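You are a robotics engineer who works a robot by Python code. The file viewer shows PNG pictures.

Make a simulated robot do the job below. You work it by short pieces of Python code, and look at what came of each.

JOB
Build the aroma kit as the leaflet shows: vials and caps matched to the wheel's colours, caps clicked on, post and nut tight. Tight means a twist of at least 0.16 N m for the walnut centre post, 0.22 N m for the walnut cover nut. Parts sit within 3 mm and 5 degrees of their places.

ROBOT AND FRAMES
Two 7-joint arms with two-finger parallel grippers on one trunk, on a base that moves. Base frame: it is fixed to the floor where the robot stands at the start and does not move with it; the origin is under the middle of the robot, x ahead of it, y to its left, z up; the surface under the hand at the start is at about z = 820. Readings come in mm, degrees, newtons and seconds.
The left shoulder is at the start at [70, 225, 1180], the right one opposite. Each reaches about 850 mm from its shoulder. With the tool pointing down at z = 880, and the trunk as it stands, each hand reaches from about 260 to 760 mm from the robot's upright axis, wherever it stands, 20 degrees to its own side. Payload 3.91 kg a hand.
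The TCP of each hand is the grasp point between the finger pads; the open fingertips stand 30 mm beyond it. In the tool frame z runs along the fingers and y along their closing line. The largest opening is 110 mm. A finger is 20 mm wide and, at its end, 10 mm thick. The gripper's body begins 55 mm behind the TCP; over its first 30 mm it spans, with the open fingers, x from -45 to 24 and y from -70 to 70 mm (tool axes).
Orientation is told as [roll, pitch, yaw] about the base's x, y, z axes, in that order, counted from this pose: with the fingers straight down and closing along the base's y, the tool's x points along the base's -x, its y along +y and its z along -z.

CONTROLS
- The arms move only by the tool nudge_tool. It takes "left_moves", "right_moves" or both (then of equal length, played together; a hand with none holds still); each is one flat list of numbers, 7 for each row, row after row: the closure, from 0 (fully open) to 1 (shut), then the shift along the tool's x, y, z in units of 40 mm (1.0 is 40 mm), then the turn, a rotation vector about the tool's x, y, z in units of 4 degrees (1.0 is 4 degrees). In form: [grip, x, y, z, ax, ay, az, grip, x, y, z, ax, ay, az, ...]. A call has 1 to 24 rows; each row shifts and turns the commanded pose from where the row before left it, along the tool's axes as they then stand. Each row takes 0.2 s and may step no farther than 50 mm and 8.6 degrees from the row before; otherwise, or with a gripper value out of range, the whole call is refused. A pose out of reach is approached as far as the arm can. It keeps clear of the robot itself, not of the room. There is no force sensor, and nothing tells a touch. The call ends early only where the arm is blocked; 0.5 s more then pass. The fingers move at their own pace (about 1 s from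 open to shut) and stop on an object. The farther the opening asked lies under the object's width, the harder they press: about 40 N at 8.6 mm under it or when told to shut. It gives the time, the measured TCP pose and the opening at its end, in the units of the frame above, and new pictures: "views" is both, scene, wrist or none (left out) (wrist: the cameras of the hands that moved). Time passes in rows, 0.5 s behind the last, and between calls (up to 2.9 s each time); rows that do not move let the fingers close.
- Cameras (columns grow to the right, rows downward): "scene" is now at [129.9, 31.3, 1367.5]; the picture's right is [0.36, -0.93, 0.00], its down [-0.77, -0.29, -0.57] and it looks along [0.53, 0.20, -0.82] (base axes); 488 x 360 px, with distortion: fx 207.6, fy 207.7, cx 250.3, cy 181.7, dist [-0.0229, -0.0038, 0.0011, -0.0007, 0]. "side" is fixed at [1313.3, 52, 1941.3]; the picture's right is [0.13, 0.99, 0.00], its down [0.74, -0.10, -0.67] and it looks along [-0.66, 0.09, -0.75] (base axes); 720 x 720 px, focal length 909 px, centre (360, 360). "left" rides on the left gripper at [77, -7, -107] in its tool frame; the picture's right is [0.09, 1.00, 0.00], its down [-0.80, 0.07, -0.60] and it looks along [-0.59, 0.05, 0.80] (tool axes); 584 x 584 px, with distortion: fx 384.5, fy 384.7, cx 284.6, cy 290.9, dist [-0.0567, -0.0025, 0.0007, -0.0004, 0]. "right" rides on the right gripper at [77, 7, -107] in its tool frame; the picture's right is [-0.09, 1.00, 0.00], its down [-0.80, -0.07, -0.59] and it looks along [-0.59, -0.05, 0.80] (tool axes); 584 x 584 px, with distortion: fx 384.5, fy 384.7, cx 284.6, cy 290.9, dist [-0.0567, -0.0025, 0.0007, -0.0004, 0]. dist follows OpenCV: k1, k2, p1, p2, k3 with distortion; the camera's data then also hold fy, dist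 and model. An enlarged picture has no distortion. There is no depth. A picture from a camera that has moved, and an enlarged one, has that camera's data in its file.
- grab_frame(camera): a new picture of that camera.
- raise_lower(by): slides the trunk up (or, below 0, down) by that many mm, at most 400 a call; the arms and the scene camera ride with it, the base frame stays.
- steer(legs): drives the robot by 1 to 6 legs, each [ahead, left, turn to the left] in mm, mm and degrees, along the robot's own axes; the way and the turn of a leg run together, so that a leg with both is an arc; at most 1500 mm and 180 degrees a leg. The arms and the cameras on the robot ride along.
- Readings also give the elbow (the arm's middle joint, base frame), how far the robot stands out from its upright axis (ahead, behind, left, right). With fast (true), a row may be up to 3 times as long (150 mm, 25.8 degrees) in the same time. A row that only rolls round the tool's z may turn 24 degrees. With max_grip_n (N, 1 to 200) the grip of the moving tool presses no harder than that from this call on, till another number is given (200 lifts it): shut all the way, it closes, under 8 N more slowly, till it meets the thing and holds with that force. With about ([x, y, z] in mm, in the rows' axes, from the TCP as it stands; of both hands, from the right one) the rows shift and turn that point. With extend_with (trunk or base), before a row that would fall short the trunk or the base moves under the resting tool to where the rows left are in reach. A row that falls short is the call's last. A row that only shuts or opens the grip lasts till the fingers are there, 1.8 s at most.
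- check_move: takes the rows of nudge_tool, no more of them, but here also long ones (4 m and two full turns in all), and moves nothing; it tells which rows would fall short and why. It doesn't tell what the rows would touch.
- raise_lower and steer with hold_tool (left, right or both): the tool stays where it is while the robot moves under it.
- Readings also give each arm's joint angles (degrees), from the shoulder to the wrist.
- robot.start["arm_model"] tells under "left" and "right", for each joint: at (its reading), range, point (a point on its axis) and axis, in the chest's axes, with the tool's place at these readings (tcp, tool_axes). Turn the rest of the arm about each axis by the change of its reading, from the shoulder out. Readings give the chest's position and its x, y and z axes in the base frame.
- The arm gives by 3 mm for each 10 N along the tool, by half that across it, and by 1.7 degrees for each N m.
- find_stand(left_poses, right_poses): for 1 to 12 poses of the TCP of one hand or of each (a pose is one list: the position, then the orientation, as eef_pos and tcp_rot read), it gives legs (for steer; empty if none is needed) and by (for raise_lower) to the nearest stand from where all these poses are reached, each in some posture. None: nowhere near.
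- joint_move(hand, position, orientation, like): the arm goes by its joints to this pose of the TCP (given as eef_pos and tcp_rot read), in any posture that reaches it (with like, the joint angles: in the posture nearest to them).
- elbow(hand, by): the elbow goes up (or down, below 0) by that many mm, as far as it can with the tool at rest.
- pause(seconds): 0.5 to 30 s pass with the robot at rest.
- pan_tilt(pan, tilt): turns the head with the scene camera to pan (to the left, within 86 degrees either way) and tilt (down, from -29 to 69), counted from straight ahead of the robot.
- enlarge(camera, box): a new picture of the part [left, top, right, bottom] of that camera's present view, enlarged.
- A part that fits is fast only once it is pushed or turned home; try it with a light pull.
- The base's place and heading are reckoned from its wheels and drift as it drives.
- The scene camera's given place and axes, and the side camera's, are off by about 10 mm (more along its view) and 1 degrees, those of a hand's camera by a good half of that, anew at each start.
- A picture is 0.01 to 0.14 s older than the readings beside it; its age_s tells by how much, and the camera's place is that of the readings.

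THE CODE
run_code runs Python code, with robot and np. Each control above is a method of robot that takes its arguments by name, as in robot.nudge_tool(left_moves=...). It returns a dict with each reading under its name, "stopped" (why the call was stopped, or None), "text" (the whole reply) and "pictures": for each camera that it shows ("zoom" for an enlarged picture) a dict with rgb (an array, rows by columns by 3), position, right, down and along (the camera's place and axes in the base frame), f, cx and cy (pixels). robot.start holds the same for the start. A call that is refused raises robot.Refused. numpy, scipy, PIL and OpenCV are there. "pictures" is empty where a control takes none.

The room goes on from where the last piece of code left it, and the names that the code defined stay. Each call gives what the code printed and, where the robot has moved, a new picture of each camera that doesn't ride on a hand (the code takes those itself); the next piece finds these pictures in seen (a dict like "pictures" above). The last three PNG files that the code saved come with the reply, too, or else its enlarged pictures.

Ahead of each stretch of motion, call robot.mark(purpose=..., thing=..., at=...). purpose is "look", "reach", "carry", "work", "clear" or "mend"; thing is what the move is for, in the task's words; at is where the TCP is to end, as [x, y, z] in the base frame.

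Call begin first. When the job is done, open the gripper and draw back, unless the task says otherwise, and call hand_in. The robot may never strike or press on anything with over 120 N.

Request:
begin()

```text
The code runs in /workdir/runs/start0.
t: 0.0
left_eef_pos: [421.5, 393.0, 1144.5]
left_tcp_rot: [-0.1, 0.1, 0.0]
left_width: 110.1
left_joint angles: [-8.6, 136.4, 17.6, 100.8, -83.9, 45.5, 114.6]
left_elbow: [122.0, 431.1, 1395.3]
right_eef_pos: [442.0, 36.2, 1150.9]
right_tcp_rot: [-0.2, 0.0, 0.0]
right_width: 109.8
right_joint angles: [155.5, -2.4, -129.0, 91.4, -43.6, 64.2, -171.9]
right_elbow: [205.9, -195.1, 1445.2]
trunk travel left (down, up): [-675.0, 265.0]
robot x, y, heading: [-2.0, -2.3, 0.0]
stands out: [487.0, 265.0, 508.0, 287.0]
chest position: [2.9, 1.9, 1180.5]
chest axes: [[1.0, 0.0, -0.0033], [0.0, 1.0, -0.0018], [0.0033, 0.0018, 1.0]]
head pan, tilt: [20.9, 55.1]
at 0 s; pictures: scene, side
```

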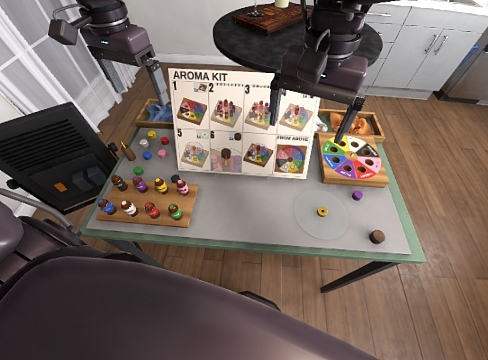

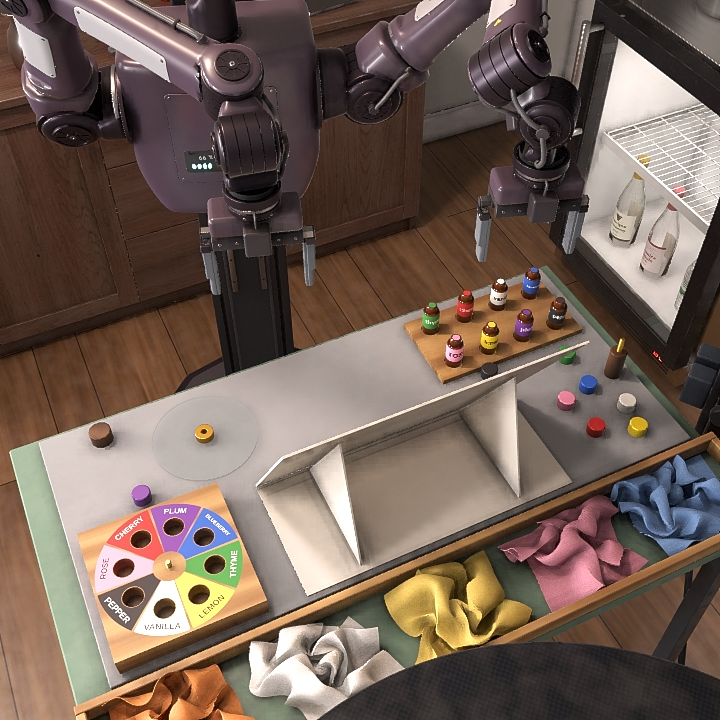

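```python
from PIL import Image
print(robot.start.keys())
print(robot.start['arm_model'])
for k,v in robot.start['pictures'].items():
    print(k,{a:b for a,b in v.items() if a!='rgb'})
r=robot.enlarge(camera='scene',box=[160,60,330,190])
Image.fromarray(r['pictures']['zoom']['rgb']).save('a.png')
print(r['text'])
r=robot.enlarge(camera='scene',box=[165,65,245,125])
Image.fromarray(r['pictures']['zoom']['rgb']).save('b.png')
r=robot.enlarge(camera='scene',box=[240,65,320,125])
Image.fromarray(r['pictures']['zoom']['rgb']).save('c.png')
```

```text
dict_keys(['stopped', 'text', 't', 'left_eef_pos', 'left_tcp_rot', 'left_width', 'left_joint angles', 'left_elbow', 'right_eef_pos', 'right_tcp_rot', 'right_width', 'right_joint angles', 'right_elbow', 'trunk travel left (down, up)', 'robot x, y, heading', 'stands out', 'chest position', 'chest axes', 'head pan, tilt', 'pictures', 'arm_model'])
{'left': {'at': [-8.62, 136.38, 17.6, 100.84, -83.91, 45.53, 114.6], 'range': [[-66.0, 170.0], [-23.0, 147.0], [-147.0, 147.0], [2.0, 144.0], [-84.0, 84.0], [-115.0, 115.0], [-172.0, 172.0]], 'point': [[66.1, 152.8, 0.7], [66.1, 222.8, 0.8], [75.6, 284.8, 65.4], [117.4, 425.0, 217.4], [389.9, 339.5, 211.8], [412.5, 388.3, 159.5], [412.8, 388.4, 104.5]], 'axis': [[0.0, -1.0, -0.0018], [0.9892, 0.0003, -0.1467], [-0.1062, -0.6885, -0.7174], [0.2027, 0.6913, -0.6935], [-0.2874, -0.635, -0.717], [-0.9093, 0.416, -0.004], [-0.0057, -0.0028, 1.0]], 'slides': [False, False, False, False, False, False, False], 'tcp': [413.6, 388.8, -30.5], 'tool_axes': [[-1.0, -0.0002, -0.0057], [-0.0002, 1.0, 0.0028], [0.0057, 0.0028, -1.0]]}, 'right': {'at': [155.46, -2.36, -129.03, 91.42, -43.63, 64.2, -171.94], 'range': [[-66.0, 170.0], [-23.0, 147.0], [-147.0, 147.0], [2.0, 144.0], [-84.0, 84.0], [-115.0,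 115.0], [-172.0, 172.0]], 'point': [[66.1, -157.2, 0.1], [66.1, -227.2, 0.0], [103.1, -223.6, 81.9], [200.9, -199.8, 267.4], [366.1, 22.4, 197.1], [433.2, 32.0, 164.9], [433.5, 32.1, 109.9]], 'axis': [[0.0, -1.0, -0.0018], [0.9111, 0.0008, -0.4123], [0.4119, 0.0396, 0.9104], [-0.7185, 0.6286, 0.2977], [0.4256, 0.0588, 0.903], [-0.1405, 0.9901, 0.0017], [0.0058, 0.0026, -1.0]], 'slides': [False, False, False, False, False, False, False], 'tcp': [434.3, 32.5, -25.1], 'tool_axes': [[-1.0, -0.0002, -0.0058], [-0.0002, 1.0, 0.0026], [0.0058, 0.0026, -1.0]]}}
scene {'position': array([ 129.9,   31.3, 1367.5]), 'right': array([ 3.560e-01, -9.345e-01,  5.000e-04]), 'down': array([-0.7681, -0.293 , -0.5694]), 'along': array([ 0.5323,  0.2023, -0.8221]), 'f': 207.6, 'cx': 250.3, 'cy': 181.7, 'fy': 207.7, 'dist': array([-0.0229, -0.0038,  0.0011, -0.0007,  0.    ]), 'model': 'radial', 'age_s': 0.021}
right {'position': array([ 365.5,   44.2, 1258. ]), 'right': array([ 0.0881,  0.9961, -0.0014]), 'down': array([ 0.8011, -0.07  ,  0.5944]), 'along': array([ 0.5919, -0.0535, -0.8042]), 'f': 384.5, 'cx': 284.6, 'cy': 290.9, 'fy': 384.7, 'dist': array([-0.0567, -0.0025,  0.0007, -0.0004,  0.    ]), 'model': 'radial', 'age_s': 0.048}
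left {'position': array([ 344.2,  386.3, 1252.7]), 'right': array([-8.800e-02,  9.961e-01, -8.000e-04]), 'down': array([0.8012, 0.0713, 0.5942]), 'along': array([ 0.592 ,  0.0517, -0.8043]), 'f': 384.5, 'cx': 284.6, 'cy': 290.9, 'fy': 384.7, 'dist': array([-0.0567, -0.0025,  0.0007, -0.0004,  0.    ]), 'model': 'radial', 'age_s': 0.035}
side {'position': array([1313.3,   52. , 1941.3]), 'right': array([0.1323, 0.9912, 0.    ]), 'down': array([ 0.7393, -0.0987, -0.6661]), 'along': array([-0.6602,  0.0882, -0.7459]), 'f': 908.7, 'cx': 360.0, 'cy': 360.0, 'age_s': 0.029}
2.73 times; it has an f, cx and cy of its own
at 0 s; pictures: a.png, b.png, c.png
```

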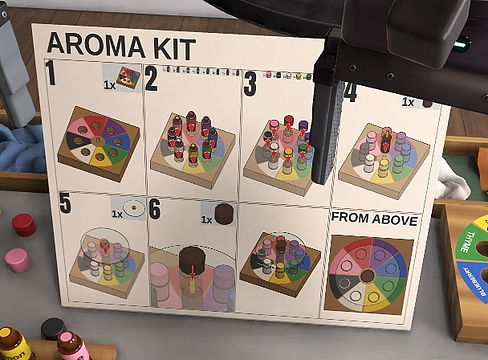

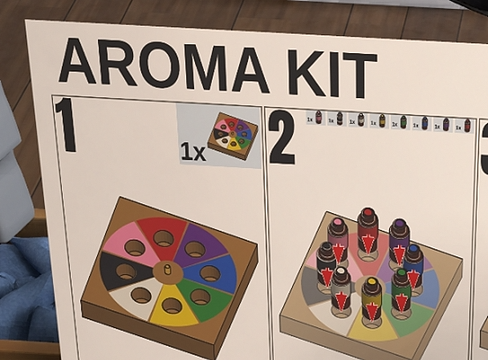

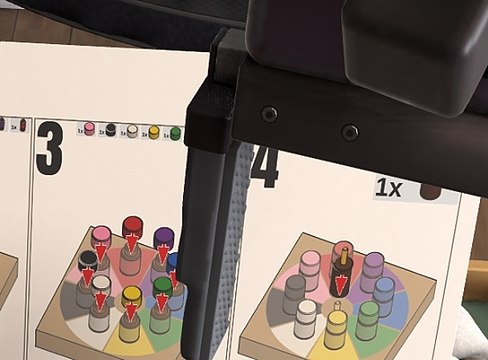

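```python
def zoom(cam,box,fn):
    r=robot.enlarge(camera=cam,box=box)
    p=r['pictures']['zoom']
    Image.fromarray(p['rgb']).save(fn)
    return p
zoom('scene',[172,122,248,178],'a.png')
zoom('scene',[238,125,314,182],'b.png')
p=robot.start['pictures']
Image.fromarray(np.hstack([p['left']['rgb'],p['right']['rgb']])).save('c.png')
```

```text
at 0 s; pictures: a.png, b.png, c.png
```

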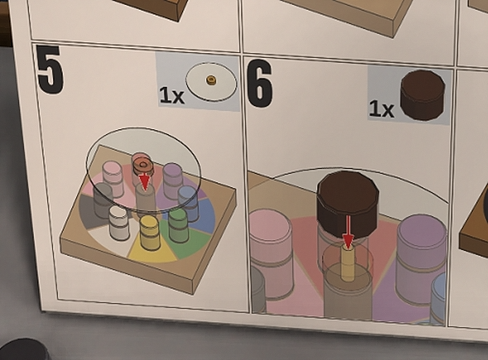

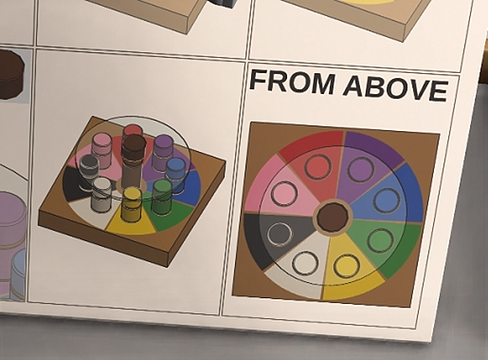

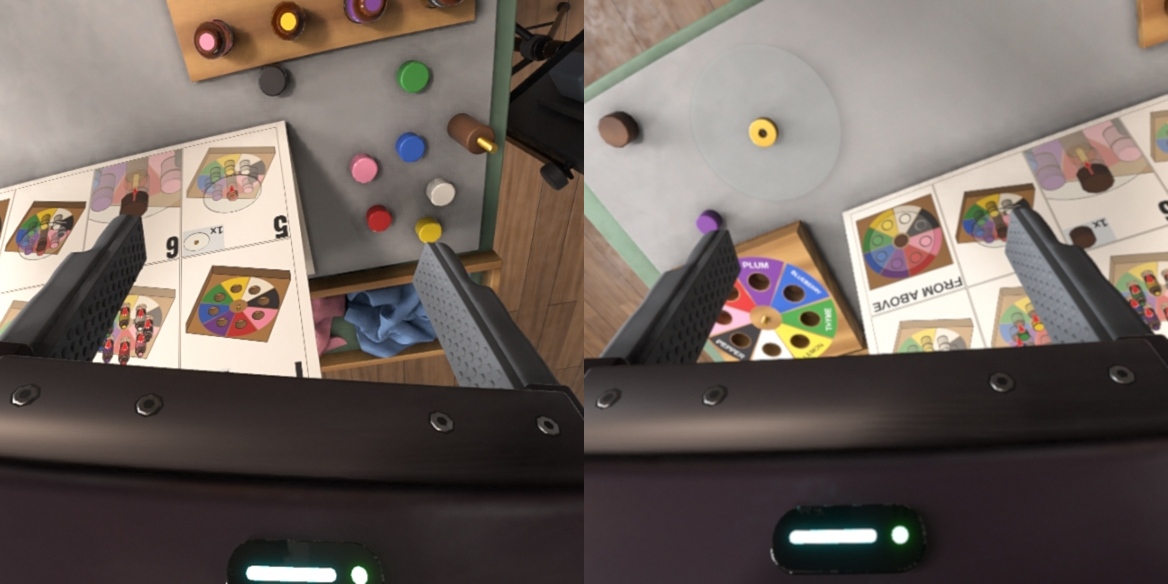

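```python
Z={}
Z['s_wheel']=zoom('side',[70,475,280,685],'a.png')
Z['s_rack']=zoom('side',[395,230,595,430],'b.png')
Z['s_caps']=zoom('side',[535,320,665,450],'c.png')
for k in Z: print(k,{a:b for a,b in Z[k].items() if a!='rgb'},Z[k]['rgb'].shape)
```

```text
s_wheel {'position': array([1313.3,   52. , 1941.3]), 'right': array([0.1323, 0.9912, 0.    ]), 'down': array([ 0.7393, -0.0987, -0.6661]), 'along': array([-0.6602,  0.0882, -0.7459]), 'f': 3115.4, 'cx': 994.3, 'cy': -394.3, 'age_s': 0.029} (720, 720, 3)
s_rack {'position': array([1313.3,   52. , 1941.3]), 'right': array([0.1323, 0.9912, 0.    ]), 'down': array([ 0.7393, -0.0987, -0.6661]), 'along': array([-0.6602,  0.0882, -0.7459]), 'f': 3271.2, 'cx': -126.0, 'cy': 468.0, 'age_s': 0.029} (720, 720, 3)
s_caps {'position': array([1313.3,   52. , 1941.3]), 'right': array([0.1323, 0.9912, 0.    ]), 'down': array([ 0.7393, -0.0987, -0.6661]), 'along': array([-0.6602,  0.0882, -0.7459]), 'f': 5032.6, 'cx': -969.2, 'cy': 221.5, 'age_s': 0.029} (720, 720, 3)
at 0 s; pictures: a.png, b.png, c.png
```

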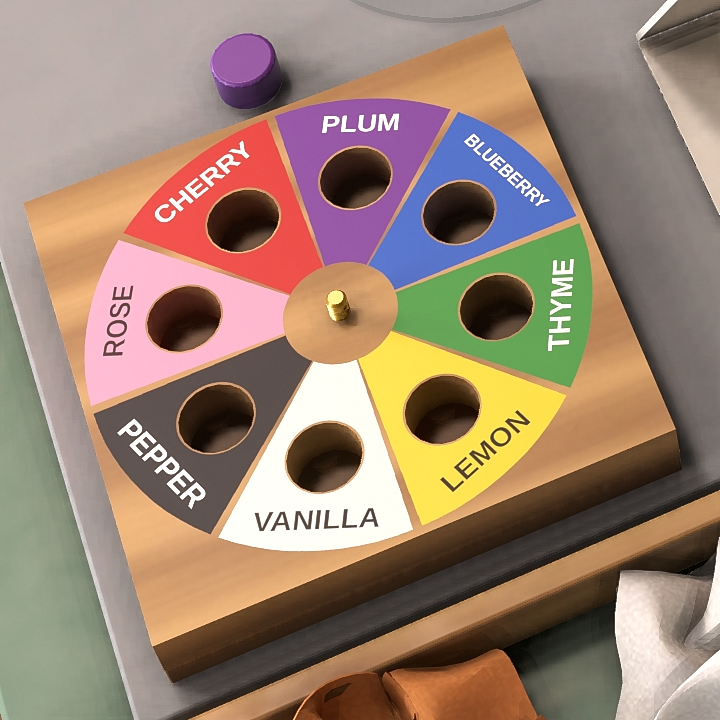

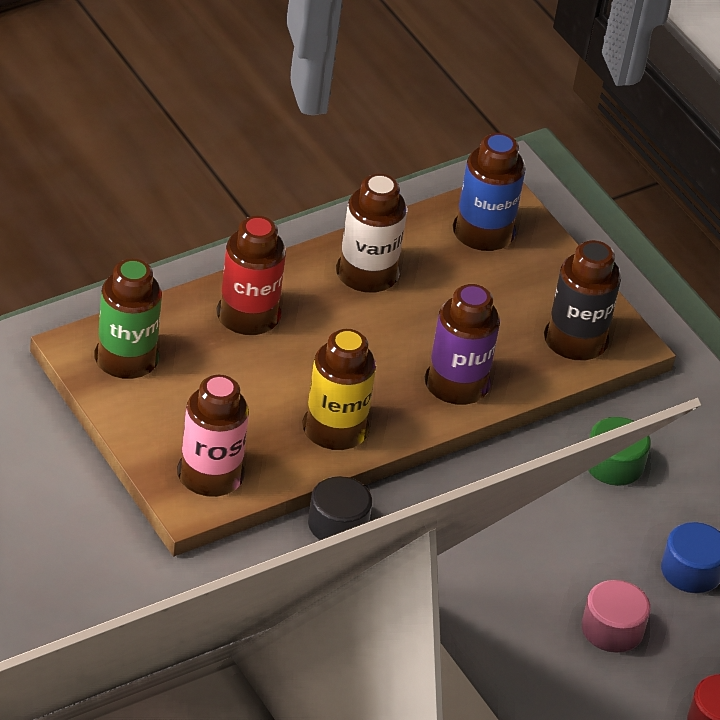

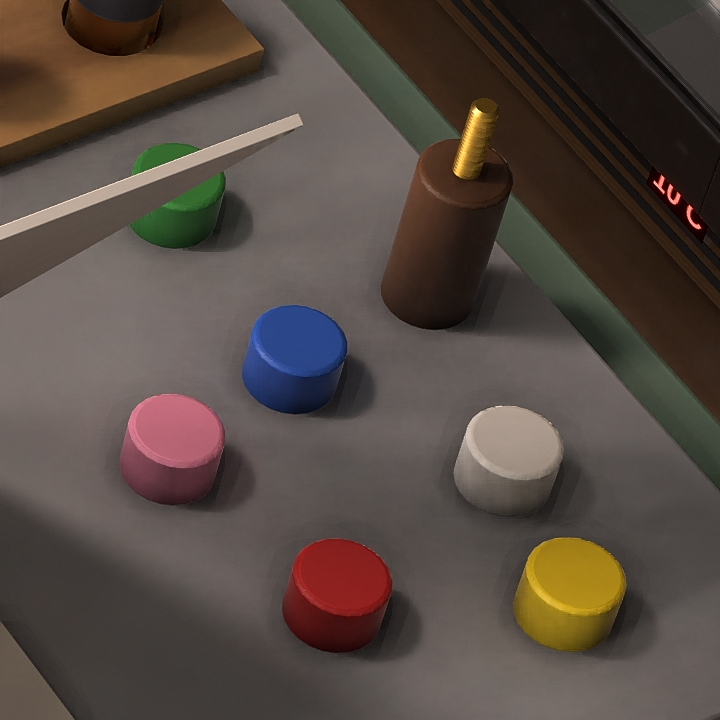

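```python
Z['s_cover']=zoom('side',[75,370,275,570],'a.png')
Z['c_rack']=zoom('scene',[85,120,215,235],'b.png')
Z['c_wheel']=zoom('scene',[285,125,415,255],'c.png')
for k in Z: print(k,{a:b for a,b in Z[k].items() if a!='rgb'},Z[k]['rgb'].shape)
```

```text
s_wheel {'position': array([1313.3,   52. , 1941.3]), 'right': array([0.1323, 0.9912, 0.    ]), 'down': array([ 0.7393, -0.0987, -0.6661]), 'along': array([-0.6602,  0.0882, -0.7459]), 'f': 3115.4, 'cx': 994.3, 'cy': -394.3, 'age_s': 0.029} (720, 720, 3)
s_rack {'position': array([1313.3,   52. , 1941.3]), 'right': array([0.1323, 0.9912, 0.    ]), 'down': array([ 0.7393, -0.0987, -0.6661]), 'along': array([-0.6602,  0.0882, -0.7459]), 'f': 3271.2, 'cx': -126.0, 'cy': 468.0, 'age_s': 0.029} (720, 720, 3)
s_caps {'position': array([1313.3,   52. , 1941.3]), 'right': array([0.1323, 0.9912, 0.    ]), 'down': array([ 0.7393, -0.0987, -0.6661]), 'along': array([-0.6602,  0.0882, -0.7459]), 'f': 5032.6, 'cx': -969.2, 'cy': 221.5, 'age_s': 0.029} (720, 720, 3)
s_cover {'position': array([1313.3,   52. , 1941.3]), 'right': array([0.1323, 0.9912, 0.    ]), 'down': array([ 0.7393, -0.0987, -0.6661]), 'along': array([-0.6602,  0.0882, -0.7459]), 'f': 3271.2, 'cx': 1026.0, 'cy': -36.0, 'age_s': 0.029} (720, 720, 3)
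c_rack {'position': array([ 129.9,   31.3, 1367.5]), 'right': array([ 3.560e-01, -9.345e-01,  5.000e-04]), 'down': array([-0.7681, -0.293 , -0.5694]), 'along': array([ 0.5323,  0.2023, -0.8221]), 'f': 637.9, 'cx': 556.8, 'cy': 193.6, 'age_s': 0.021} (360, 488, 3)
c_wheel {'position': array([ 129.9,   31.3, 1367.5]), 'right': array([ 3.560e-01, -9.345e-01,  5.000e-04]), 'down': array([-0.7681, -0.293 , -0.5694]), 'along': array([ 0.5323,  0.2023, -0.8221]), 'f': 562.5, 'cx': -31.2, 'cy': 157.2, 'age_s': 0.021} (360, 488, 3)
at 0 s; pictures: a.png, b.png, c.png
```

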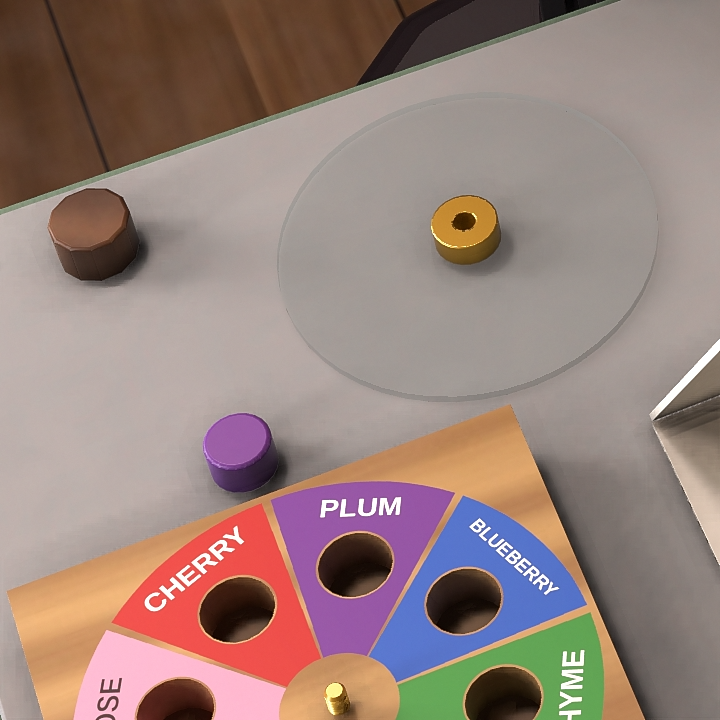

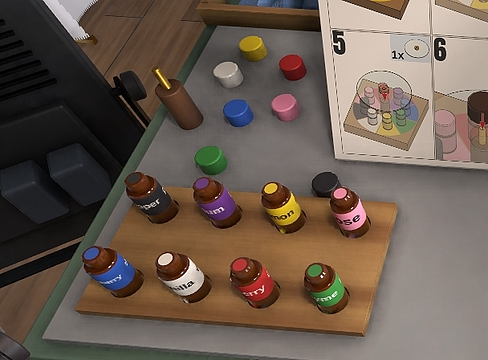

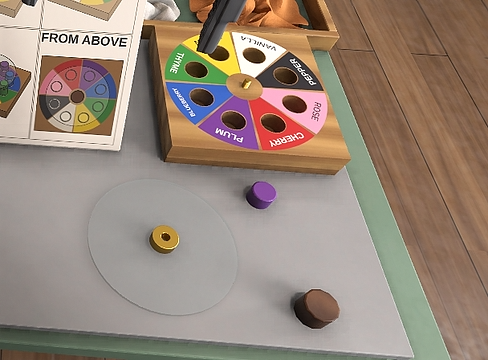

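```python
import cv2
from scipy.spatial.transform import Rotation as Rot
from scipy.optimize import least_squares
np.set_printoptions(precision=2,suppress=True,linewidth=160)
def camR(p):
    R=np.array([p['right'],p['down'],p['along']],float).T
    u,s,vt=np.linalg.svd(R); return u@vt
def normpt(p,u,v):
    if 'dist' in p and p['dist'] is not None:
        K=np.array([[p['f'],0,p['cx']],[0,p.get('fy',p['f']),p['cy']],[0,0,1]])
        q=cv2.undistortPointsIter(np.array([[[u,v]]],float),K,np.array(p['dist'],float),None,None,(3,100,1e-9))[0,0]
        return np.array([q[0],q[1],1.])
    return np.array([(u-p['cx'])/p['f'],(v-p['cy'])/p['f'],1.])
def ray(p,u,v):
    d=camR(p)@normpt(p,u,v); return np.array(p['position'],float),d/np.linalg.norm(d)
def onz(p,u,v,z):
    o,d=ray(p,u,v); return o+d*(z-o[2])/d[2]
def tri(obs):
    A=np.zeros((3,3));b=np.zeros(3);rs=[ray(*o) for o in obs]
    for o,d in rs:
        M=np.eye(3)-np.outer(d,d);A+=M;b+=M@o
    X=np.linalg.solve(A,b)
    return X,[round(float(np.linalg.norm(np.cross(X-o,d))),1) for o,d in rs]
def proj(p,X):
    X=np.atleast_2d(X); c=(X-p['position'])@camR(p); x=c[:,0]/c[:,2];y=c[:,1]/c[:,2]
    if 'dist' in p and p['dist'] is not None:
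        k1,k2,p1,p2,k3=p['dist'];r2=x*x+y*y;s=1+k1*r2+k2*r2**2+k3*r2**3
        x,y=x*s+2*p1*x*y+p2*(r2+2*x*x),y*s+p1*(r2+2*y*y)+2*p2*x*y
    return np.c_[p['f']*x+p['cx'],p.get('fy',p['f'])*y+p['cy']]
SP=robot.start['pictures']
vs={'thyme':((133,270),(316,271)),'cherry':((258,227),(241,265)),'vanilla':((380,184),(166,259)),'blue':((500,143),(92,253)),
'rose':((220,386),(340,194)),'lemon':((348,341),(270,188)),'plum':((474,295),(201,184)),'pepper':((595,251),(132,179))}
for k,(a,b) in vs.items(): print(k,*tri([(Z['s_rack'],*a),(Z['c_rack'],*b)]))
cs={'green':((179,174),(210,155),(414,75)),'blue':((299,341),(236,108),(411,146)),'pink':((175,429),(284,103),(364,168)),'white':((513,441),(227,70),(442,192)),'red':((341,574),(291,63),(379,218)),'yellow':((574,575),(251,44),(429,230)),'posttip':((485,106),(157,71),(493,149))}
for k,(a,b,c) in cs.items(): print(k,*tri([(Z['s_caps'],*a),(Z['c_rack'],*b),(SP['left'],*c)]))
print('black',*tri([(Z['s_rack'],340,499),(Z['c_rack'],325,180),(SP['left'],272,80)]))
hs={'plum':((355,178),(233,120),(175,281)),'blue':((459,212),(202,97),(209,293)),'thyme':((496,306),(196,70),(226,318)),'vanilla':((324,457),(255,55),(187,350)),'pepper':((216,418),(286,75),(155,337))}
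for k,(a,b,c) in hs.items(): print(k,*tri([(Z['s_wheel'],*a),(Z['c_wheel'],*b),(SP['right'],*c)]))
print('purple',*tri([(Z['s_cover'],238,440),(Z['c_wheel'],263,190),(SP['right'],123,222)]))
print('nut',*tri([(Z['s_cover'],88,219),(Z['c_wheel'],321,304),(SP['right'],30,129)]))
print('cover',*tri([(Z['s_cover'],464,221),(Z['c_wheel'],165,236),(SP['right'],178,133)]))
for nm,(u,v) in {'tl':(258,487),'tl2':(283,456),'tr':(589,342)}.items(): print(nm,ray(SP['side'],u,v))
print('leaflet top right',*tri([(SP['side'],283,456),(SP['scene'],323,75)]))
print('leaflet top left',*tri([(SP['side'],589,342),(SP['scene'],168,68)]))
print('leaflet bot right',*tri([(SP['side'],258,487),(SP['scene'],306,179)]))
print('leaflet bot left',onz(SP['scene'],178,171,820),onz(SP['left'],286,122,820))
```

```text
thyme [289.5  305.28 900.23] [1.5, 1.5]
cherry [271.67 366.04 901.63] [2.0, 2.0]
vanilla [253.6  426.79 903.43] [2.5, 2.5]
blue [235.83 487.79 904.65] [3.0, 3.0]
rose [363.99 329.64 898.7 ] [1.9, 1.9]
lemon [346.43 390.78 900.39] [1.9, 1.9]
plum [327.6  451.99 901.19] [2.8, 2.8]
pepper [309.3  512.65 902.69] [2.9, 2.9]
green [379.79 510.47 854.32] [4.6, 4.2, 1.4]
blue [444.53 526.72 852.28] [4.7, 3.3, 2.0]
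pink [470.89 483.03 851.82] [4.7, 3.2, 1.6]
white [489.31 573.98 852.58] [5.6, 4.5, 1.3]
red [526.7  512.67 851.41] [5.6, 3.6, 2.1]
yellow [536.31 575.02 851.76] [5.9, 3.9, 2.1]
posttip [421.25 575.64 915.3 ] [5.6, 5.8, 1.2]
black [396.11 380.14 853.48] [2.1, 0.9, 1.3]
plum [ 625.45 -114.73  857.76] [0.5, 6.7, 7.0]
blue [647.13 -74.94 858.88] [1.7, 6.1, 7.1]
thyme [690.66 -61.48 858.24] [1.6, 6.3, 7.1]
vanilla [ 745.   -127.92  858.21] [2.4, 6.9, 8.1]
pepper [ 721.79 -168.43  855.86] [1.8, 5.2, 6.6]
purple [ 549.81 -162.58  840.18] [0.9, 6.7, 5.8]
nut [ 433.21 -225.46  843.71] [2.8, 8.2, 5.7]
cover [453.95 -70.8  842.25] [1.2, 6.8, 6.2]
tl (array([1313.3,   52. , 1941.3]), array([-0.56, -0.04, -0.83]))
tl2 (array([1313.3,   52. , 1941.3]), array([-0.59, -0.01, -0.81]))
tr (array([1313.3,   52. , 1941.3]), array([-0.62,  0.33, -0.71]))
leaflet top right [ 692.85   44.6  1087.72] [0.9, 0.9]
leaflet top left [ 575.04  440.16 1093.26] [5.2, 5.2]
leaflet bot right [553.62   2.15 826.61] [0.8, 0.8]
leaflet bot left [439.13 406.77 820.  ] [439.59 395.92 820.  ]
at 0 s; pictures: none, as the robot has not moved
```

```python
S=SP['side']
for nm,(u,v,z) in {'tab_fr':(10,452,817),'tab_fl':(545,266,817),'mat_fr':(38,440,820),'mat_br':(112,685,820)}.items(): print(nm,onz(S,u,v,z))
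for nm,(u,v,z) in {'tab_fr':(426,261,817),'tab_fl':(80,234,817)}.items(): print(nm,onz(SP['scene'],u,v,z))
print('chest bottom',tri([(S,215,212),(SP['scene'],150,275)]))
poses=[[236,488,900,0,0,17],[290,305,900,0,0,17],[536,575,860,0,0,0],[421,575,900,0,0,17],[745,-128,900,0,0,-20],[722,-168,900,0,0,-20],[745,-128,990,0,0,-20],[625,-115,900,0,0,-20],[396,380,860,0,0,17]]
r=robot.find_stand(left_poses=poses); print(r['text'])
r=robot.find_stand(left_poses=poses,right_poses=[[433,-225,860,0,0,17],[454,-71,860,0,0,17],[685,-121,950,0,0,17]]); print(r['text'])
zoom('side',[90,0,450,420],'a.png')
zoom('scene',[60,180,450,360],'b.png')
```

```text
tab_fr [ 433.65 -367.69  817.  ]
tab_fl [134.55 550.51 817.  ]
mat_fr [ 418.48 -326.76  820.  ]
mat_br [ 821.17 -195.99  820.  ]
tab_fr [ 415.5  -350.09  817.  ]
tab_fl [151.95 547.39 817.  ]
chest bottom (array([ 169.16,   59.66, 1100.63]), [98.4, 98.4])
legs: [[150.0, -75.0, 0.0], [0.0, 0.0, -30.0]]
by: 0.0
legs: [[225.0, 0.0, 0.0], [0.0, 0.0, -30.0]]
by: 100.0
at 0 s; pictures: scene, side, a.png, b.png
```

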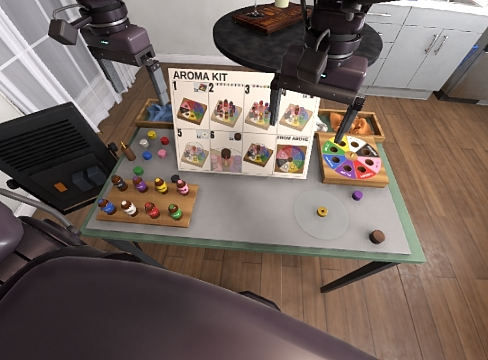

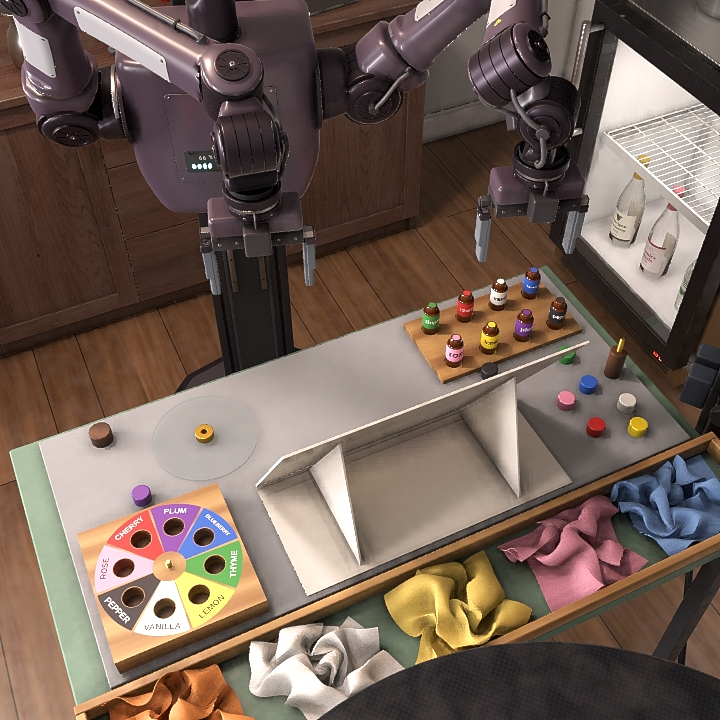

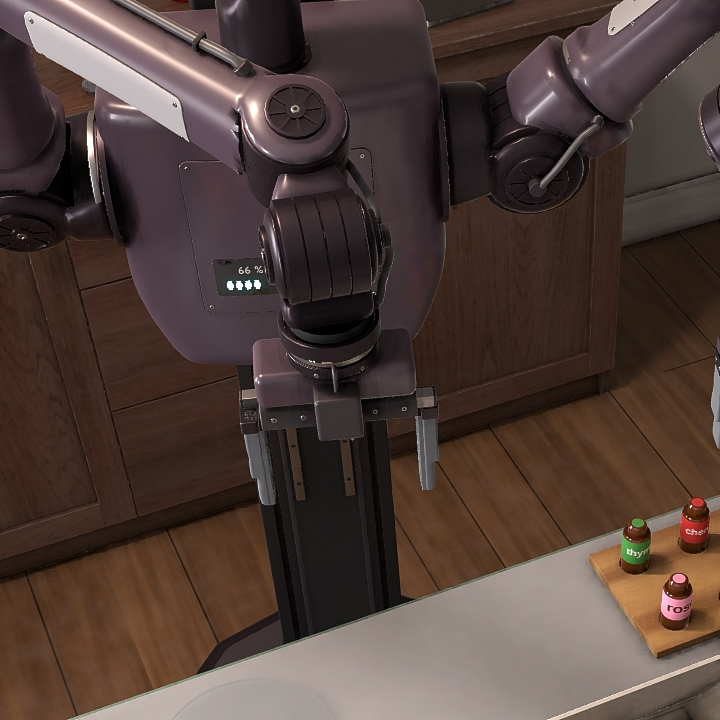

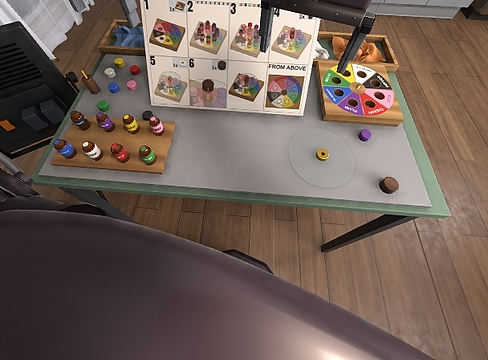

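```python
AM=robot.start['arm_model']
R0=np.diag([-1.,1,-1])
def rpy2R(rpy): return Rot.from_euler('xyz',rpy,degrees=True).as_matrix()@R0
def R2rpy(R): return Rot.from_matrix(R@R0.T).as_euler('xyz',degrees=True)
def rodr(a,t):
    K=np.array([[0,-a[2],a[1]],[a[2],0,-a[0]],[-a[1],a[0],0]]); return np.eye(3)+np.sin(t)*K+(1-np.cos(t))*K@K
def fk(h,q,full=False):
    m=AM[h];R=np.eye(3);t=np.zeros(3);pts=[];axs=[]
    for i in range(7):
        a=np.array(m['axis'][i]);a/=np.linalg.norm(a);p=np.array(m['point'][i])
        pts.append(R@p+t);axs.append(R@a)
        Ri=rodr(a,np.radians(q[i]-m['at'][i])); t=t+R@(p-Ri@p); R=R@Ri
    P=R@np.array(m['tcp'])+t; RR=R@np.array(m['tool_axes']).T
    return (P,RR,np.array(pts),np.array(axs)) if full else (P,RR)
def ik(h,P,R,q0,iters=60,center=0.15):
    q=np.array(q0,float);rg=np.array(AM[h]['range']);mid=rg.mean(1);half=(rg[:,1]-rg[:,0])/2
    for it in range(iters):
        p,r,pts,axs=fk(h,q,True)
        e=np.r_[P-p,200*Rot.from_matrix(R@r.T).as_rotvec()]
        J=np.vstack([np.cross(axs,p-pts).T,200*axs.T])
        Ji=J.T@np.linalg.inv(J@J.T+25*np.eye(6))
        u=(q-mid)/half
        g=-center*u**5 if it<iters-10 else 0*u
        dq=Ji@e+(np.eye(7)-Ji@J)@g
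        dq*=min(1,0.3/np.abs(dq).max()) if np.abs(dq).max()>0 else 1
        q=np.clip(q+np.degrees(dq),rg[:,0],rg[:,1])
    p,r=fk(h,q);err=np.linalg.norm(np.r_[P-p,200*Rot.from_matrix(R@r.T).as_rotvec()])
    return q,err,np.min(np.minimum(q-rg[:,0],rg[:,1]-q))
def tochest(st,P,yaw):
    x,y,hd,z=st;Rz=Rot.from_euler('z',hd,degrees=True).as_matrix()
    return Rz.T@(np.array(P,float)-[x+3,y+2,z]),Rz.T@rpy2R([0,0,yaw])
tg={'start':([421,393,1000],0),'thyme':([290,305,900],17),'blue':([236,488,900],17),'yel':([536,575,855],17),'mid':([400,100,980],0),'plum':([625,-115,915],-20),'pep':([722,-168,915],-20),'van':([745,-128,915],-20),'vanH':([745,-128,990],-20),'nut':([433,-225,855],-30)}
for st in [(110,-95,-10,1180),(110,-95,-10,1250),(80,-70,-20,1180),(80,-70,-20,1250),(50,-60,-30,1220),(120,-130,-10,1230)]:
    print(st);q=AM['left']['at']
    for k,(P,yw) in tg.items():
        q,err,mg=ik('left',*tochest(st,P,yw),q)
        print('  ',k,q.round(0),round(err,1),round(mg))
print(onz(SP['scene'],270,300,150),onz(SP['scene'],322,290,0),onz(SP['scene'],160,265,0))
```

```text
(110, -95, -10, 1180)
   start [ 37. 136. -53. 121. -66.  27. 103.] 0.0 11
   thyme [ 56. 147. -87. 144. -57.   2. 118.] 26.3 0
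   blue [ 38. 146. -98. 115. -36.  22.  94.] 0.0 1
   yel [ 52.  84. -60.  41. -82.   3.  74.] 0.0 2
   mid [ 135.   77. -114.  144.  -84.   21.  172.] 75.3 0
   plum [ 104.   18. -111.   86.  -74.   15.  148.] 0.0 10
   pep [  99.   -6. -118.   40.  -78.   28.  126.] 0.0 6
   van [  98.   -2. -120.   38.  -77.   29.  121.] 0.0 7
   vanH [ 109.   -4. -129.   41.  -77.   43.  123.] 0.0 7
   nut [  93.   -1. -104.  100.  -75.    1.  170.] 0.0 2
(110, -95, -10, 1250)
   start [ 36. 129. -62. 121. -59.  17. 105.] 0.0 18
   thyme [ 33. 133. -94. 141. -31.  -9. 119.] 0.0 3
   blue [  19.  132. -104.  112.  -10.   18.  105.] 0.0 15
   yel [ 45.  77. -61.  33. -74.   7.  72.] 0.0 10
   mid [ 101.   77. -104.  144.  -84.   -1.  172.] 44.5 0
   plum [  92.   18. -107.   81.  -74.    5.  144.] 0.0 10
   pep [  88.   -8. -114.   30.  -76.   19.  121.] 0.0 8
   van [  88.   -5. -116.   29.  -75.   22.  117.] 0.0 9
   vanH [  99.   -2. -120.   38.  -78.   30.  121.] 0.0 6
   nut [  79.   -0. -104.   92.  -76.  -11.  163.] 0.0 8
(80, -70, -20, 1180)
   start [ 46. 142. -63. 122. -68.  26. 103.] 0.0 5
   thyme [ 41. 147. -93. 144. -40.   3. 121.] 32.4 0
   blue [   3.  141. -112.  117.   12.   25.  115.] 0.0 6
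   yel [ -3. 107. -53.  62. -43.  39. 108.] 0.0 40
   mid [ 11. 110.   6. 144. -78.  23. 172.] 79.0 0
   plum [-66. 147.  58.  89. -67.  19. 152.] 59.3 0
   pep [-66. 147.  52.  63. -64.  30. 143.] 194.2 0
   van [-66. 147.  48.  61. -63.  33. 138.] 173.7 0
   vanH [-66. 147.  55.  56. -76.  34. 130.] 165.4 0
   nut [-66. 147.  67. 111. -64.   5. 172.] 190.4 0
(80, -70, -20, 1250)
   start [ 45. 136. -74. 122. -59.  17. 105.] 0.0 11
   thyme [  24.  137. -100.  143.  -17.   -8.  122.] 0.0 1
   blue [   4.  128. -113.  112.   14.   17.  117.] 0.0 19
   yel [-13.  93. -36.  51. -51.  31.  99.] 0.0 33
   mid [-16. 106.   9. 144. -73.   1. 172.] 58.1 0
   plum [-66. 147.  49.  89. -56.  17. 155.] 101.8 0
   pep [-66. 147.  46.  65. -53.  29. 148.] 224.8 0
   van [-66. 147.  42.  62. -51.  32. 145.] 205.0 0
   vanH [-66. 147.  49.  60. -64.  33. 138.] 172.3 0
   nut [-66. 147.  60. 110. -57.  -2. 172.] 242.2 0
(50, -60, -30, 1220)
   start [ 50. 146. -79. 119. -62.  21. 101.] 0.0 1
   thyme [  -0.  143. -102.  144.    7.   -0.  127.] 0.0 0
   blue [  -8.  123. -124.  110.   38.   18.  128.] 0.0 23
   yel [ 13. 103. -85.  57. -25.  44. 120.] 0.0 44
   mid [ 34. 117. -35. 144. -71.  11. 172.] 84.4 0
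   plum [  97.   41. -109.   86.  -76.    6.  145.] 0.0 8
   pep [  93.   19. -111.   42.  -78.   17.  124.] 0.0 6
   van [  92.   22. -112.   40.  -78.   18.  119.] 0.0 6
   vanH [ 104.   22. -122.   44.  -81.   28.  121.] 0.0 3
   nut [  85.   21. -104.   99.  -76.   -7.  168.] 0.0 4
(120, -130, -10, 1230)
   start [ 37. 132. -64. 116. -60.  22.  98.] 0.0 15
   thyme [ 35. 140. -95. 139. -32.  -1. 113.] 0.0 5
   blue [  24.  133. -105.  106.  -14.   24.  101.] 0.0 14
   yel [ 29.  66.  30.  14. -72. -61.  30.] 0.0 12
   mid [-24.  90.  31. 144. -84.   5. 164.] 83.1 0
   plum [-66. 147.  55.  96. -60.  14. 152.] 99.8 0
   pep [-66. 147.  54.  73. -59.  23. 145.] 219.8 0
   van [-66. 147.  50.  70. -58.  26. 140.] 201.3 0
   vanH [-66. 147.  58.  68. -70.  28. 134.] 173.4 0
   nut [-66. 147.  63. 119. -61.  -4. 172.] 234.5 0
[263.55 -27.18 150.  ] [ 438.   -307.36    0.  ] [216.24 672.41   0.  ]
at 0 s; pictures: none, as the robot has not moved
```

```python
import time
def fkb(h,Q):
    m=AM[h];n=len(Q);R=np.tile(np.eye(3),(n,1,1));t=np.zeros((n,3));pts=[];axs=[]
    for i in range(7):
        a=np.array(m['axis'][i]);a/=np.linalg.norm(a);p=np.array(m['point'][i])
        pts.append(R@p+t);axs.append(R@a)
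        Ri=Rot.from_rotvec(np.radians(Q[:,i]-m['at'][i])[:,None]*a).as_matrix()
        t=t+np.einsum('nij,nj->ni',R,p-Ri@p);R=R@Ri
    return R@np.array(m['tcp'])+t,R@np.array(m['tool_axes']).T,np.stack(pts,1),np.stack(axs,1)
def ikb(h,P,R,Q,iters=50,center=0.1,freeyaw=False):
    Q=Q.copy();rg=np.array(AM[h]['range']);mid=rg.mean(1);half=(rg[:,1]-rg[:,0])/2
    for it in range(iters+1):
        p,r,pts,axs=fkb(h,Q)
        if freeyaw: er=np.cross(r[:,:,2],R[...,:,2])
        else: er=Rot.from_matrix(R@r.transpose(0,2,1)).as_rotvec()
        e=np.c_[P-p,200*er]
        if it==iters: break
        J=np.concatenate([np.cross(axs,p[:,None]-pts),200*axs],2).transpose(0,2,1)
        if freeyaw: J[:,5]=0;e[:,5]=0
        Ji=J.transpose(0,2,1)@np.linalg.inv(J@J.transpose(0,2,1)+25*np.eye(6))
        u=(Q-mid)/half;g=-center*u**7*(it<iters-10)
        dq=np.einsum('nij,nj->ni',Ji,e)+g-np.einsum('nij,nj->ni',Ji@J,g)
        dq*=np.minimum(1,0.3/(np.abs(dq).max(1)+1e-9))[:,None]
        Q=np.clip(Q+np.degrees(dq),rg[:,0],rg[:,1])
    err=np.linalg.norm(e,axis=1)+1000*(r[:,2,2]>0)
    return Q,err,np.minimum(Q-rg[:,0],rg[:,1]-Q),pts
rng=np.random.default_rng(0);rg=np.array(AM['left']['range'])
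t0=time.time()
for dz in (-220,-320,-420):
    print('dz',dz,' rows: x from shoulder, cols: y from shoulder')
    ys=np.arange(500,-451,-75);xs=np.arange(600,-1,-60)
    print('     ',' '.join('%4d'%y for y in ys))
    N=24
    PP=np.array([[x+66,y+223,dz] for x in xs for y in ys for _ in range(N)],float)
    Q=rng.uniform(rg[:,0],rg[:,1],(len(PP),7));Q[:,6]=0
    Q,err,mg,pts=ikb('left',PP,R0,Q,freeyaw=True)
    m=np.where(err<2,mg[:,:6].min(1),-1).reshape(len(xs),len(ys),N).max(2)
    for x,row in zip(xs,m): print('%4d '%x,' '.join('%4d'%v if v>=0 else '   .' for v in row))
print(time.time()-t0)
```

```text
dz -220  rows: x from shoulder, cols: y from shoulder
       500  425  350  275  200  125   50  -25 -100 -175 -250 -325 -400
 600     .    .    .    9   16    8    3    4    7   11    3    .    .
 540     .    .   16    5   15   14    8    8   11   16    6    .    .
 480     .   16   14   10   19   10    7    9   11   13   17    2    .
 420    17   16   22   18   16   11    8   10   16   16   20   11    .
 360    14   22   27   22   17   19   14    7   19   19   18   15    0
 300    26   27   24   22   22   18   13   12   16   14   27   17    1
 240    30   24   31   21   15    6    2    1    5   12   22   17    3
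 180    21   24   32   19    6    .    .    .    .    3   14   15    1
 120    23   30   27   13    .    .    .    .    .    .    8   10    .
  60    26   28   24    9    .    .    .    .    .    .    3    4    .
   0    21   20   22    7    .    .    .    .    .    .    2    .    .
dz -320  rows: x from shoulder, cols: y from shoulder
       500  425  350  275  200  125   50  -25 -100 -175 -250 -325 -400
 600     .    .    .    .   23   23   21   21   19   13    1    .    .
 540     .    .   18   16   16   12   14   11   11   14    7    .    .
 480     .   21   15   15   12   11   14   13   20   21   17    1    .
 420     .   18   10   20   16   11   14   14   19   17   18   11    .
 360    22   21   21   22   23   18   12   14   22   19   22   14    0
 300    19   30   22   30   29   23   17   15   12   22   21   15    2
 240    32   32   28   26   20   12    7    7   11   18   18   14    1
 180    20   25   30   22   12    4    .    .    1    9   18   11    .
 120    35   35   30   18    6    .    .    .    .    2   14    5    .
  60    31   35   29   15    1    .    .    .    .    .    6    .    .
   0    31   31   28   12    0    .    .    .    .    .    .    .    .
dz -420  rows: x from shoulder, cols: y from shoulder
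       500  425  350  275  200  125   50  -25 -100 -175 -250 -325 -400
 600     .    .    .    .    .   20   23   20   18    .    .    .    .
 540     .    .    .   27   32   26   23   23   21   17    8    .    .
 480     .    .   30   26   21   20   16   22   24   15   15    2    .
 420     .   30   25   23   23   23   22   23   16   23   21    8    .
 360    16   28   23   22   24   22   16   13   21   23   24   12    .
 300    31   23   24   19   22   22   22   22   21   24   24   15    3
 240    27   26   33   28   28   23   19   20   18   18   22   14    8
 180    29   43   41   33   24   16   12   12   11   21   20   12   10
 120    46   41   37   26   18   10    5    5    8   15   16   10   11
  60    43   35   31   24   15    6    1    0    3   12   13   10   11
   0    40   35   33   22   14    5    .    .    3    9   13   10   11
6.998514890670776
at 0 s; pictures: none, as the robot has not moved
```

```python
def rows_from(P0,Rc,way,grip=0.0):
    rows=[];P=np.array(P0,float);R=Rc
    for W in way:
        Pn,Rn=W[0],W[1];g=W[2] if len(W)>2 else grip
        d=R.T@(np.array(Pn,float)-P)/40;a=np.degrees(Rot.from_matrix(R.T@Rn).as_rotvec())/4
        rows+=[float(g),*map(float,d),*map(float,a)];P=np.array(Pn,float);R=Rn
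    return rows
def virt(st,P,yaw):
    p,R=tochest(st,P,yaw);return p+np.array([3,2,1180.5]),R
L0=np.array(robot.start['left_eef_pos']);LR0=rpy2R(robot.start['left_tcp_rot'])
def test(st,path):
    way=[virt(st,P,y) for P,y in path]
    r=robot.check_move(left_moves=rows_from(L0,LR0,way,0.5));return r
path=[([400,400,1050],0),([290,305,900],0),([290,305,970],0),([450,150,970],-10),([560,-40,970],-15),([745,-128,970],-15),([745,-128,905],-15),([745,-128,970],-15),([560,-40,970],-15),([450,150,970],-10),([400,350,970],-40),([536,575,960],-60),([536,575,855],-60),([536,575,960],-60),([400,400,970],-40),([450,150,970],-10),([560,-40,970],-15),([722,-168,970],-15),([722,-168,905],-15)]
for st in [(110,-95,-10,1280),(80,-70,-20,1280),(60,-50,-30,1280),(30,-20,-45,1280)]:
    r=test(st,path);print(st,r['text'])
print(r.keys())
```

```text
(110, -95, -10, 1280) left hand would fall short: row 4, 5, 6, 7, 8, 9, 17, 18, 19 (row 4: joint 2, 4 at its end (1 is at the shoulder); short by 223.0 mm and 10.0 degrees; another posture of the arm reaches the last pose; with extend_with the robot looks for a place from which the rows are in reach)
(80, -70, -20, 1280) left hand would fall short: row 3, 4, 5 (row 3: joint 2, 4 at its end (1 is at the shoulder); short by 25.0 mm and 0.0 degrees; another posture of the arm reaches the last pose; with extend_with the robot looks for a place from which the rows are in reach)
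(60, -50, -30, 1280) left hand would fall short: row 1, 2, 3, 4 (row 1: joint 2, 5 at its end (1 is at the shoulder); short by 22.0 mm and 1.0 degrees; another posture of the arm reaches the last pose; with extend_with the robot looks for a place from which the rows are in reach)
(30, -20, -45, 1280) left hand would fall short: row 1, 2, 3, 4, 13 (row 1: joint 2, 5 at its end (1 is at the shoulder); short by 196.0 mm and 17.0 degrees; another posture of the arm reaches the last pose; with extend_with the robot looks for a place from which the rows are in reach)
dict_keys(['stopped', 'text', 'left hand would fall short', 'pictures'])
at 0 s; pictures: scene, side
```

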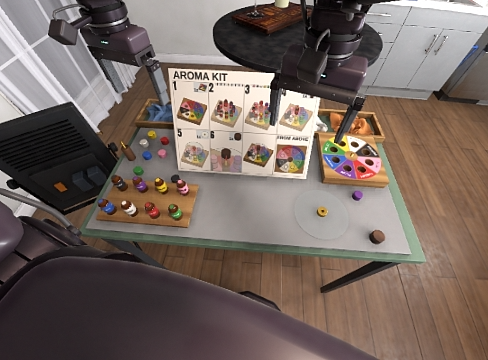

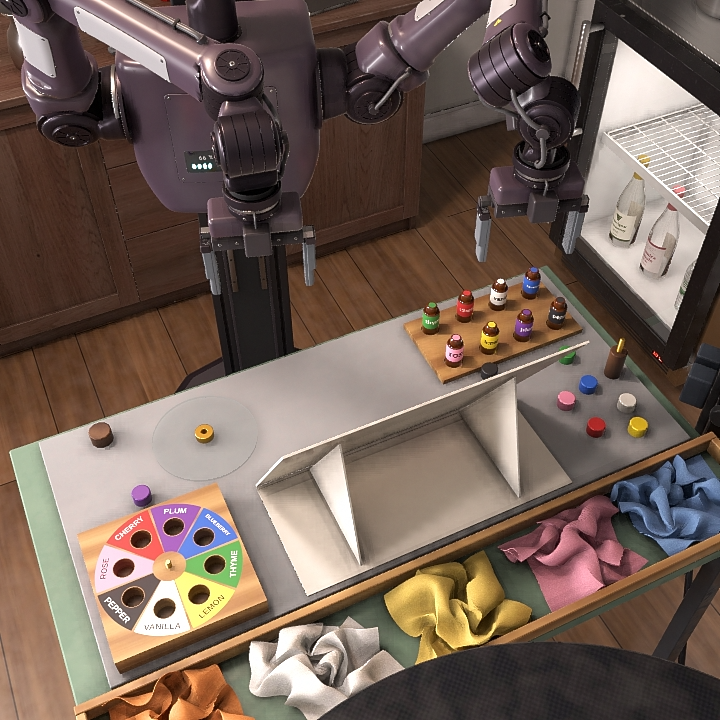

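```python
def dense(path,step=30):
    out=[]
    for (a,ya),(b,yb) in zip(path[:-1],path[1:]):
        a=np.array(a,float);b=np.array(b,float);n=max(1,int(np.ceil(np.linalg.norm(b-a)/step)))
        for i in range(1,n+1): out.append((a+(b-a)*i/n,ya+(yb-ya)*i/n))
    return out
cyc=[([290,305,900],-30),([290,305,965],-30),([390,240,965],-25),([470,130,965],-20),([540,-30,965],-15),([745,-128,965],-15),([745,-128,905],-15),([722,-168,965],-15),([540,-30,965],-15),([470,130,965],-20),([400,350,965],-40),([440,520,960],-60),([536,575,930],-60),([536,575,855],-60),([536,575,930],-60),([440,520,960],-60),([236,488,965],-30),([236,488,900],-30),([290,305,965],-30)]
D=dense(cyc,40)
def evalst(sts,N=24):
    n=len(sts);rng=np.random.default_rng(1)
    Q=rng.uniform(rg[:,0],rg[:,1],(n*N,7))
    def tg(P,y):
        a=[tochest(st,P,y) for st in sts]
        return np.repeat(np.array([x[0] for x in a]),N,0),np.repeat(np.array([x[1] for x in a]),N,0)
    Q,err,mg,pts=ikb('left',*tg(*cyc[0]),Q,iters=60);Q0=Q.copy()
    worst=np.where(err<2,mg[:,:6].min(1),-99);emax=err.copy();tr=[Q]
    for P,y in D:
        Q,err,mg,pts=ikb('left',*tg(P,y),Q,iters=16,center=0.1);tr.append(Q)
        worst=np.minimum(worst,mg[:,:6].min(1));emax=np.maximum(emax,err)
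    score=np.where(emax<3,worst,-emax).reshape(n,N)
    return score,np.array(tr).reshape(len(tr),n,N,7)
sts=[]
for hd in (0,-15,-30,-45):
    for sx,sy in ((210,110),(250,100)):
        for z in (1250,1320,1390):
            c,s=np.cos(np.radians(hd)),np.sin(np.radians(hd))
            sts.append((round(sx-(69*c-225*s)),round(sy-(69*s+225*c)),hd,z))
t0=time.time();sc,tr=evalst(sts);print(time.time()-t0)
for i,st in enumerate(sts):
    j=sc[i].argmax();print(st,'edge',round(299-.955*st[0]-.296*st[1]),np.sort(sc[i])[::-1][:4].round(0),tr[0,i,j].round(0),tr[17,i,j].round(0))
```

```text
17.617483615875244
(141, -115, 0, 1250) edge 198 [-32. -32. -38. -39.] [  69.  129. -104.  139.  -59.  -13.   65.] [ 102.   13. -112.   85.  -72.   14.  147.]
(141, -115, 0, 1320) edge 198 [  2.  -4. -15. -15.] [  81.  122. -126.  130.  -51.  -22.   58.] [  90.   13. -108.   79.  -72.    4.  142.]
(141, -115, 0, 1390) edge 198 [-139. -139. -139. -139.] [-28. 103. -49. 120. -13. -18.  73.] [ 75.  12. -99.  69. -73.  -9. 132.]
(181, -125, 0, 1250) edge 163 [-35. -35. -40. -42.] [  67.  138. -108.  139.  -55.  -12.   55.] [ 103.   18. -111.   96.  -72.   11.  152.]
(181, -125, 0, 1320) edge 163 [3. 2. 0. 0.] [  71.  127. -124.  130.  -43.  -19.   51.] [  90.   18. -107.   90.  -73.   -0.  147.]
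(181, -125, 0, 1390) edge 163 [6. 6. 4. 2.] [  70.  111. -137.  120.  -25.  -20.   53.] [  76.   17. -102.   82.  -72.  -11.  139.]
(85, -89, -15, 1250) edge 244 [-38. -39. -39. -45.] [  59.  139. -106.  140.  -48.  -10.   68.] [ 102.   28. -113.   84.  -74.   12.  146.]
(85, -89, -15, 1320) edge 244 [  3.   0.  -5. -12.] [  64.  127. -123.  131.  -37.  -18.   65.] [  88.   28. -105.   78.  -74.    2.  140.]
(85, -89, -15, 1390) edge 244 [-123. -123. -123. -123.] [-54.  11.  47. 115. -75. -46.  28.] [ 71.  26. -91.  68. -75. -12. 130.]
(125, -99, -15, 1250) edge 209 [-54. -58. -59. -67.] [  7. 136. -97. 141.  -3.  -6.  70.] [ 103.   33. -112.   95.  -74.    9.  152.]
(125, -99, -15, 1320) edge 209 [  0. -10. -13. -41.] [  50.  127. -123.  131.  -22.  -15.   60.] [  87.   33. -104.   90.  -75.   -2.  146.]
(125, -99, -15, 1390) edge 209 [5. 4. 2. 0.] [  29.  105. -118.  121.   -3.  -17.   69.] [ 71.  32. -93.  81. -75. -13. 138.]
(38, -50, -30, 1250) edge 278 [-52. -53. -67. -67.] [  33.  141. -109.  141.  -20.   -7.   77.] [ 101.   44. -111.   83.  -77.   10.  144.]
(38, -50, -30, 1320) edge 278 [  0. -11. -83. -83.] [  46.  128. -124.  131.  -18.  -15.   74.] [ 83.  43. -97.  77. -78.  -2. 138.]
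(38, -50, -30, 1390) edge 278 [-70. -71. -99. -99.] [ 11. -23. 119. 116. -69. -89. -47.] [  20.    0.   13.   80.  -24. -100.   26.]
(78, -60, -30, 1250) edge 242 [ -79. -182. -182. -182.] [  30.  -17.  132.  141.  -34. -112.  -99.] [  20.    2.    4.  104.    1. -115.    9.]
(78, -60, -30, 1320) edge 242 [ -8.  -8. -18. -18.] [  39.  127. -130.  132.   -5.  -14.   69.] [ 81.  49. -95.  89. -79.  -5. 145.]
(78, -60, -30, 1390) edge 242 [6. 3. 0. 0.] [  35.  105. -134.  121.    8.  -18.   77.] [ 65.  45. -83.  80. -76. -15. 137.]
(2, 0, -45, 1250) edge 297 [ -67.  -67. -106. -106.] [  31.  -14.  135.  141.  -35. -112.  -87.] [  25.    9.   19.   94.    1. -115.    8.]
(2, 0, -45, 1320) edge 297 [-20. -23. -23. -40.] [ -34.  -22.   60.  126.   84. -110. -133.] [  19.   11.   13.   88.   16. -111.   -2.]
(2, 0, -45, 1390) edge 297 [-53. -53. -53. -53.] [ 17. -23. 125. 120. -29. -87. -76.] [  20.    5.   29.   79.  -32. -100.   33.]
(42, -10, -45, 1250) edge 262 [ -68.  -97.  -97. -184.] [  31.  -13.  142.  141.  -27. -111. -101.] [  19.    7.   19.  103.    1. -115.    9.]
(42, -10, -45, 1320) edge 262 [ -98.  -98. -134. -134.] [ 28. -20. 141. 132. -27. -98. -96.] [  15.    1.   25.   98.  -13. -113.   17.]
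(42, -10, -45, 1390) edge 262 [4. 0. 0. 0.] [  -2.   95. -114.  120.   28.  -21.   92.] [ 49.  57. -60.  79. -79. -19. 135.]
at 0 s; pictures: none, as the robot has not moved
```

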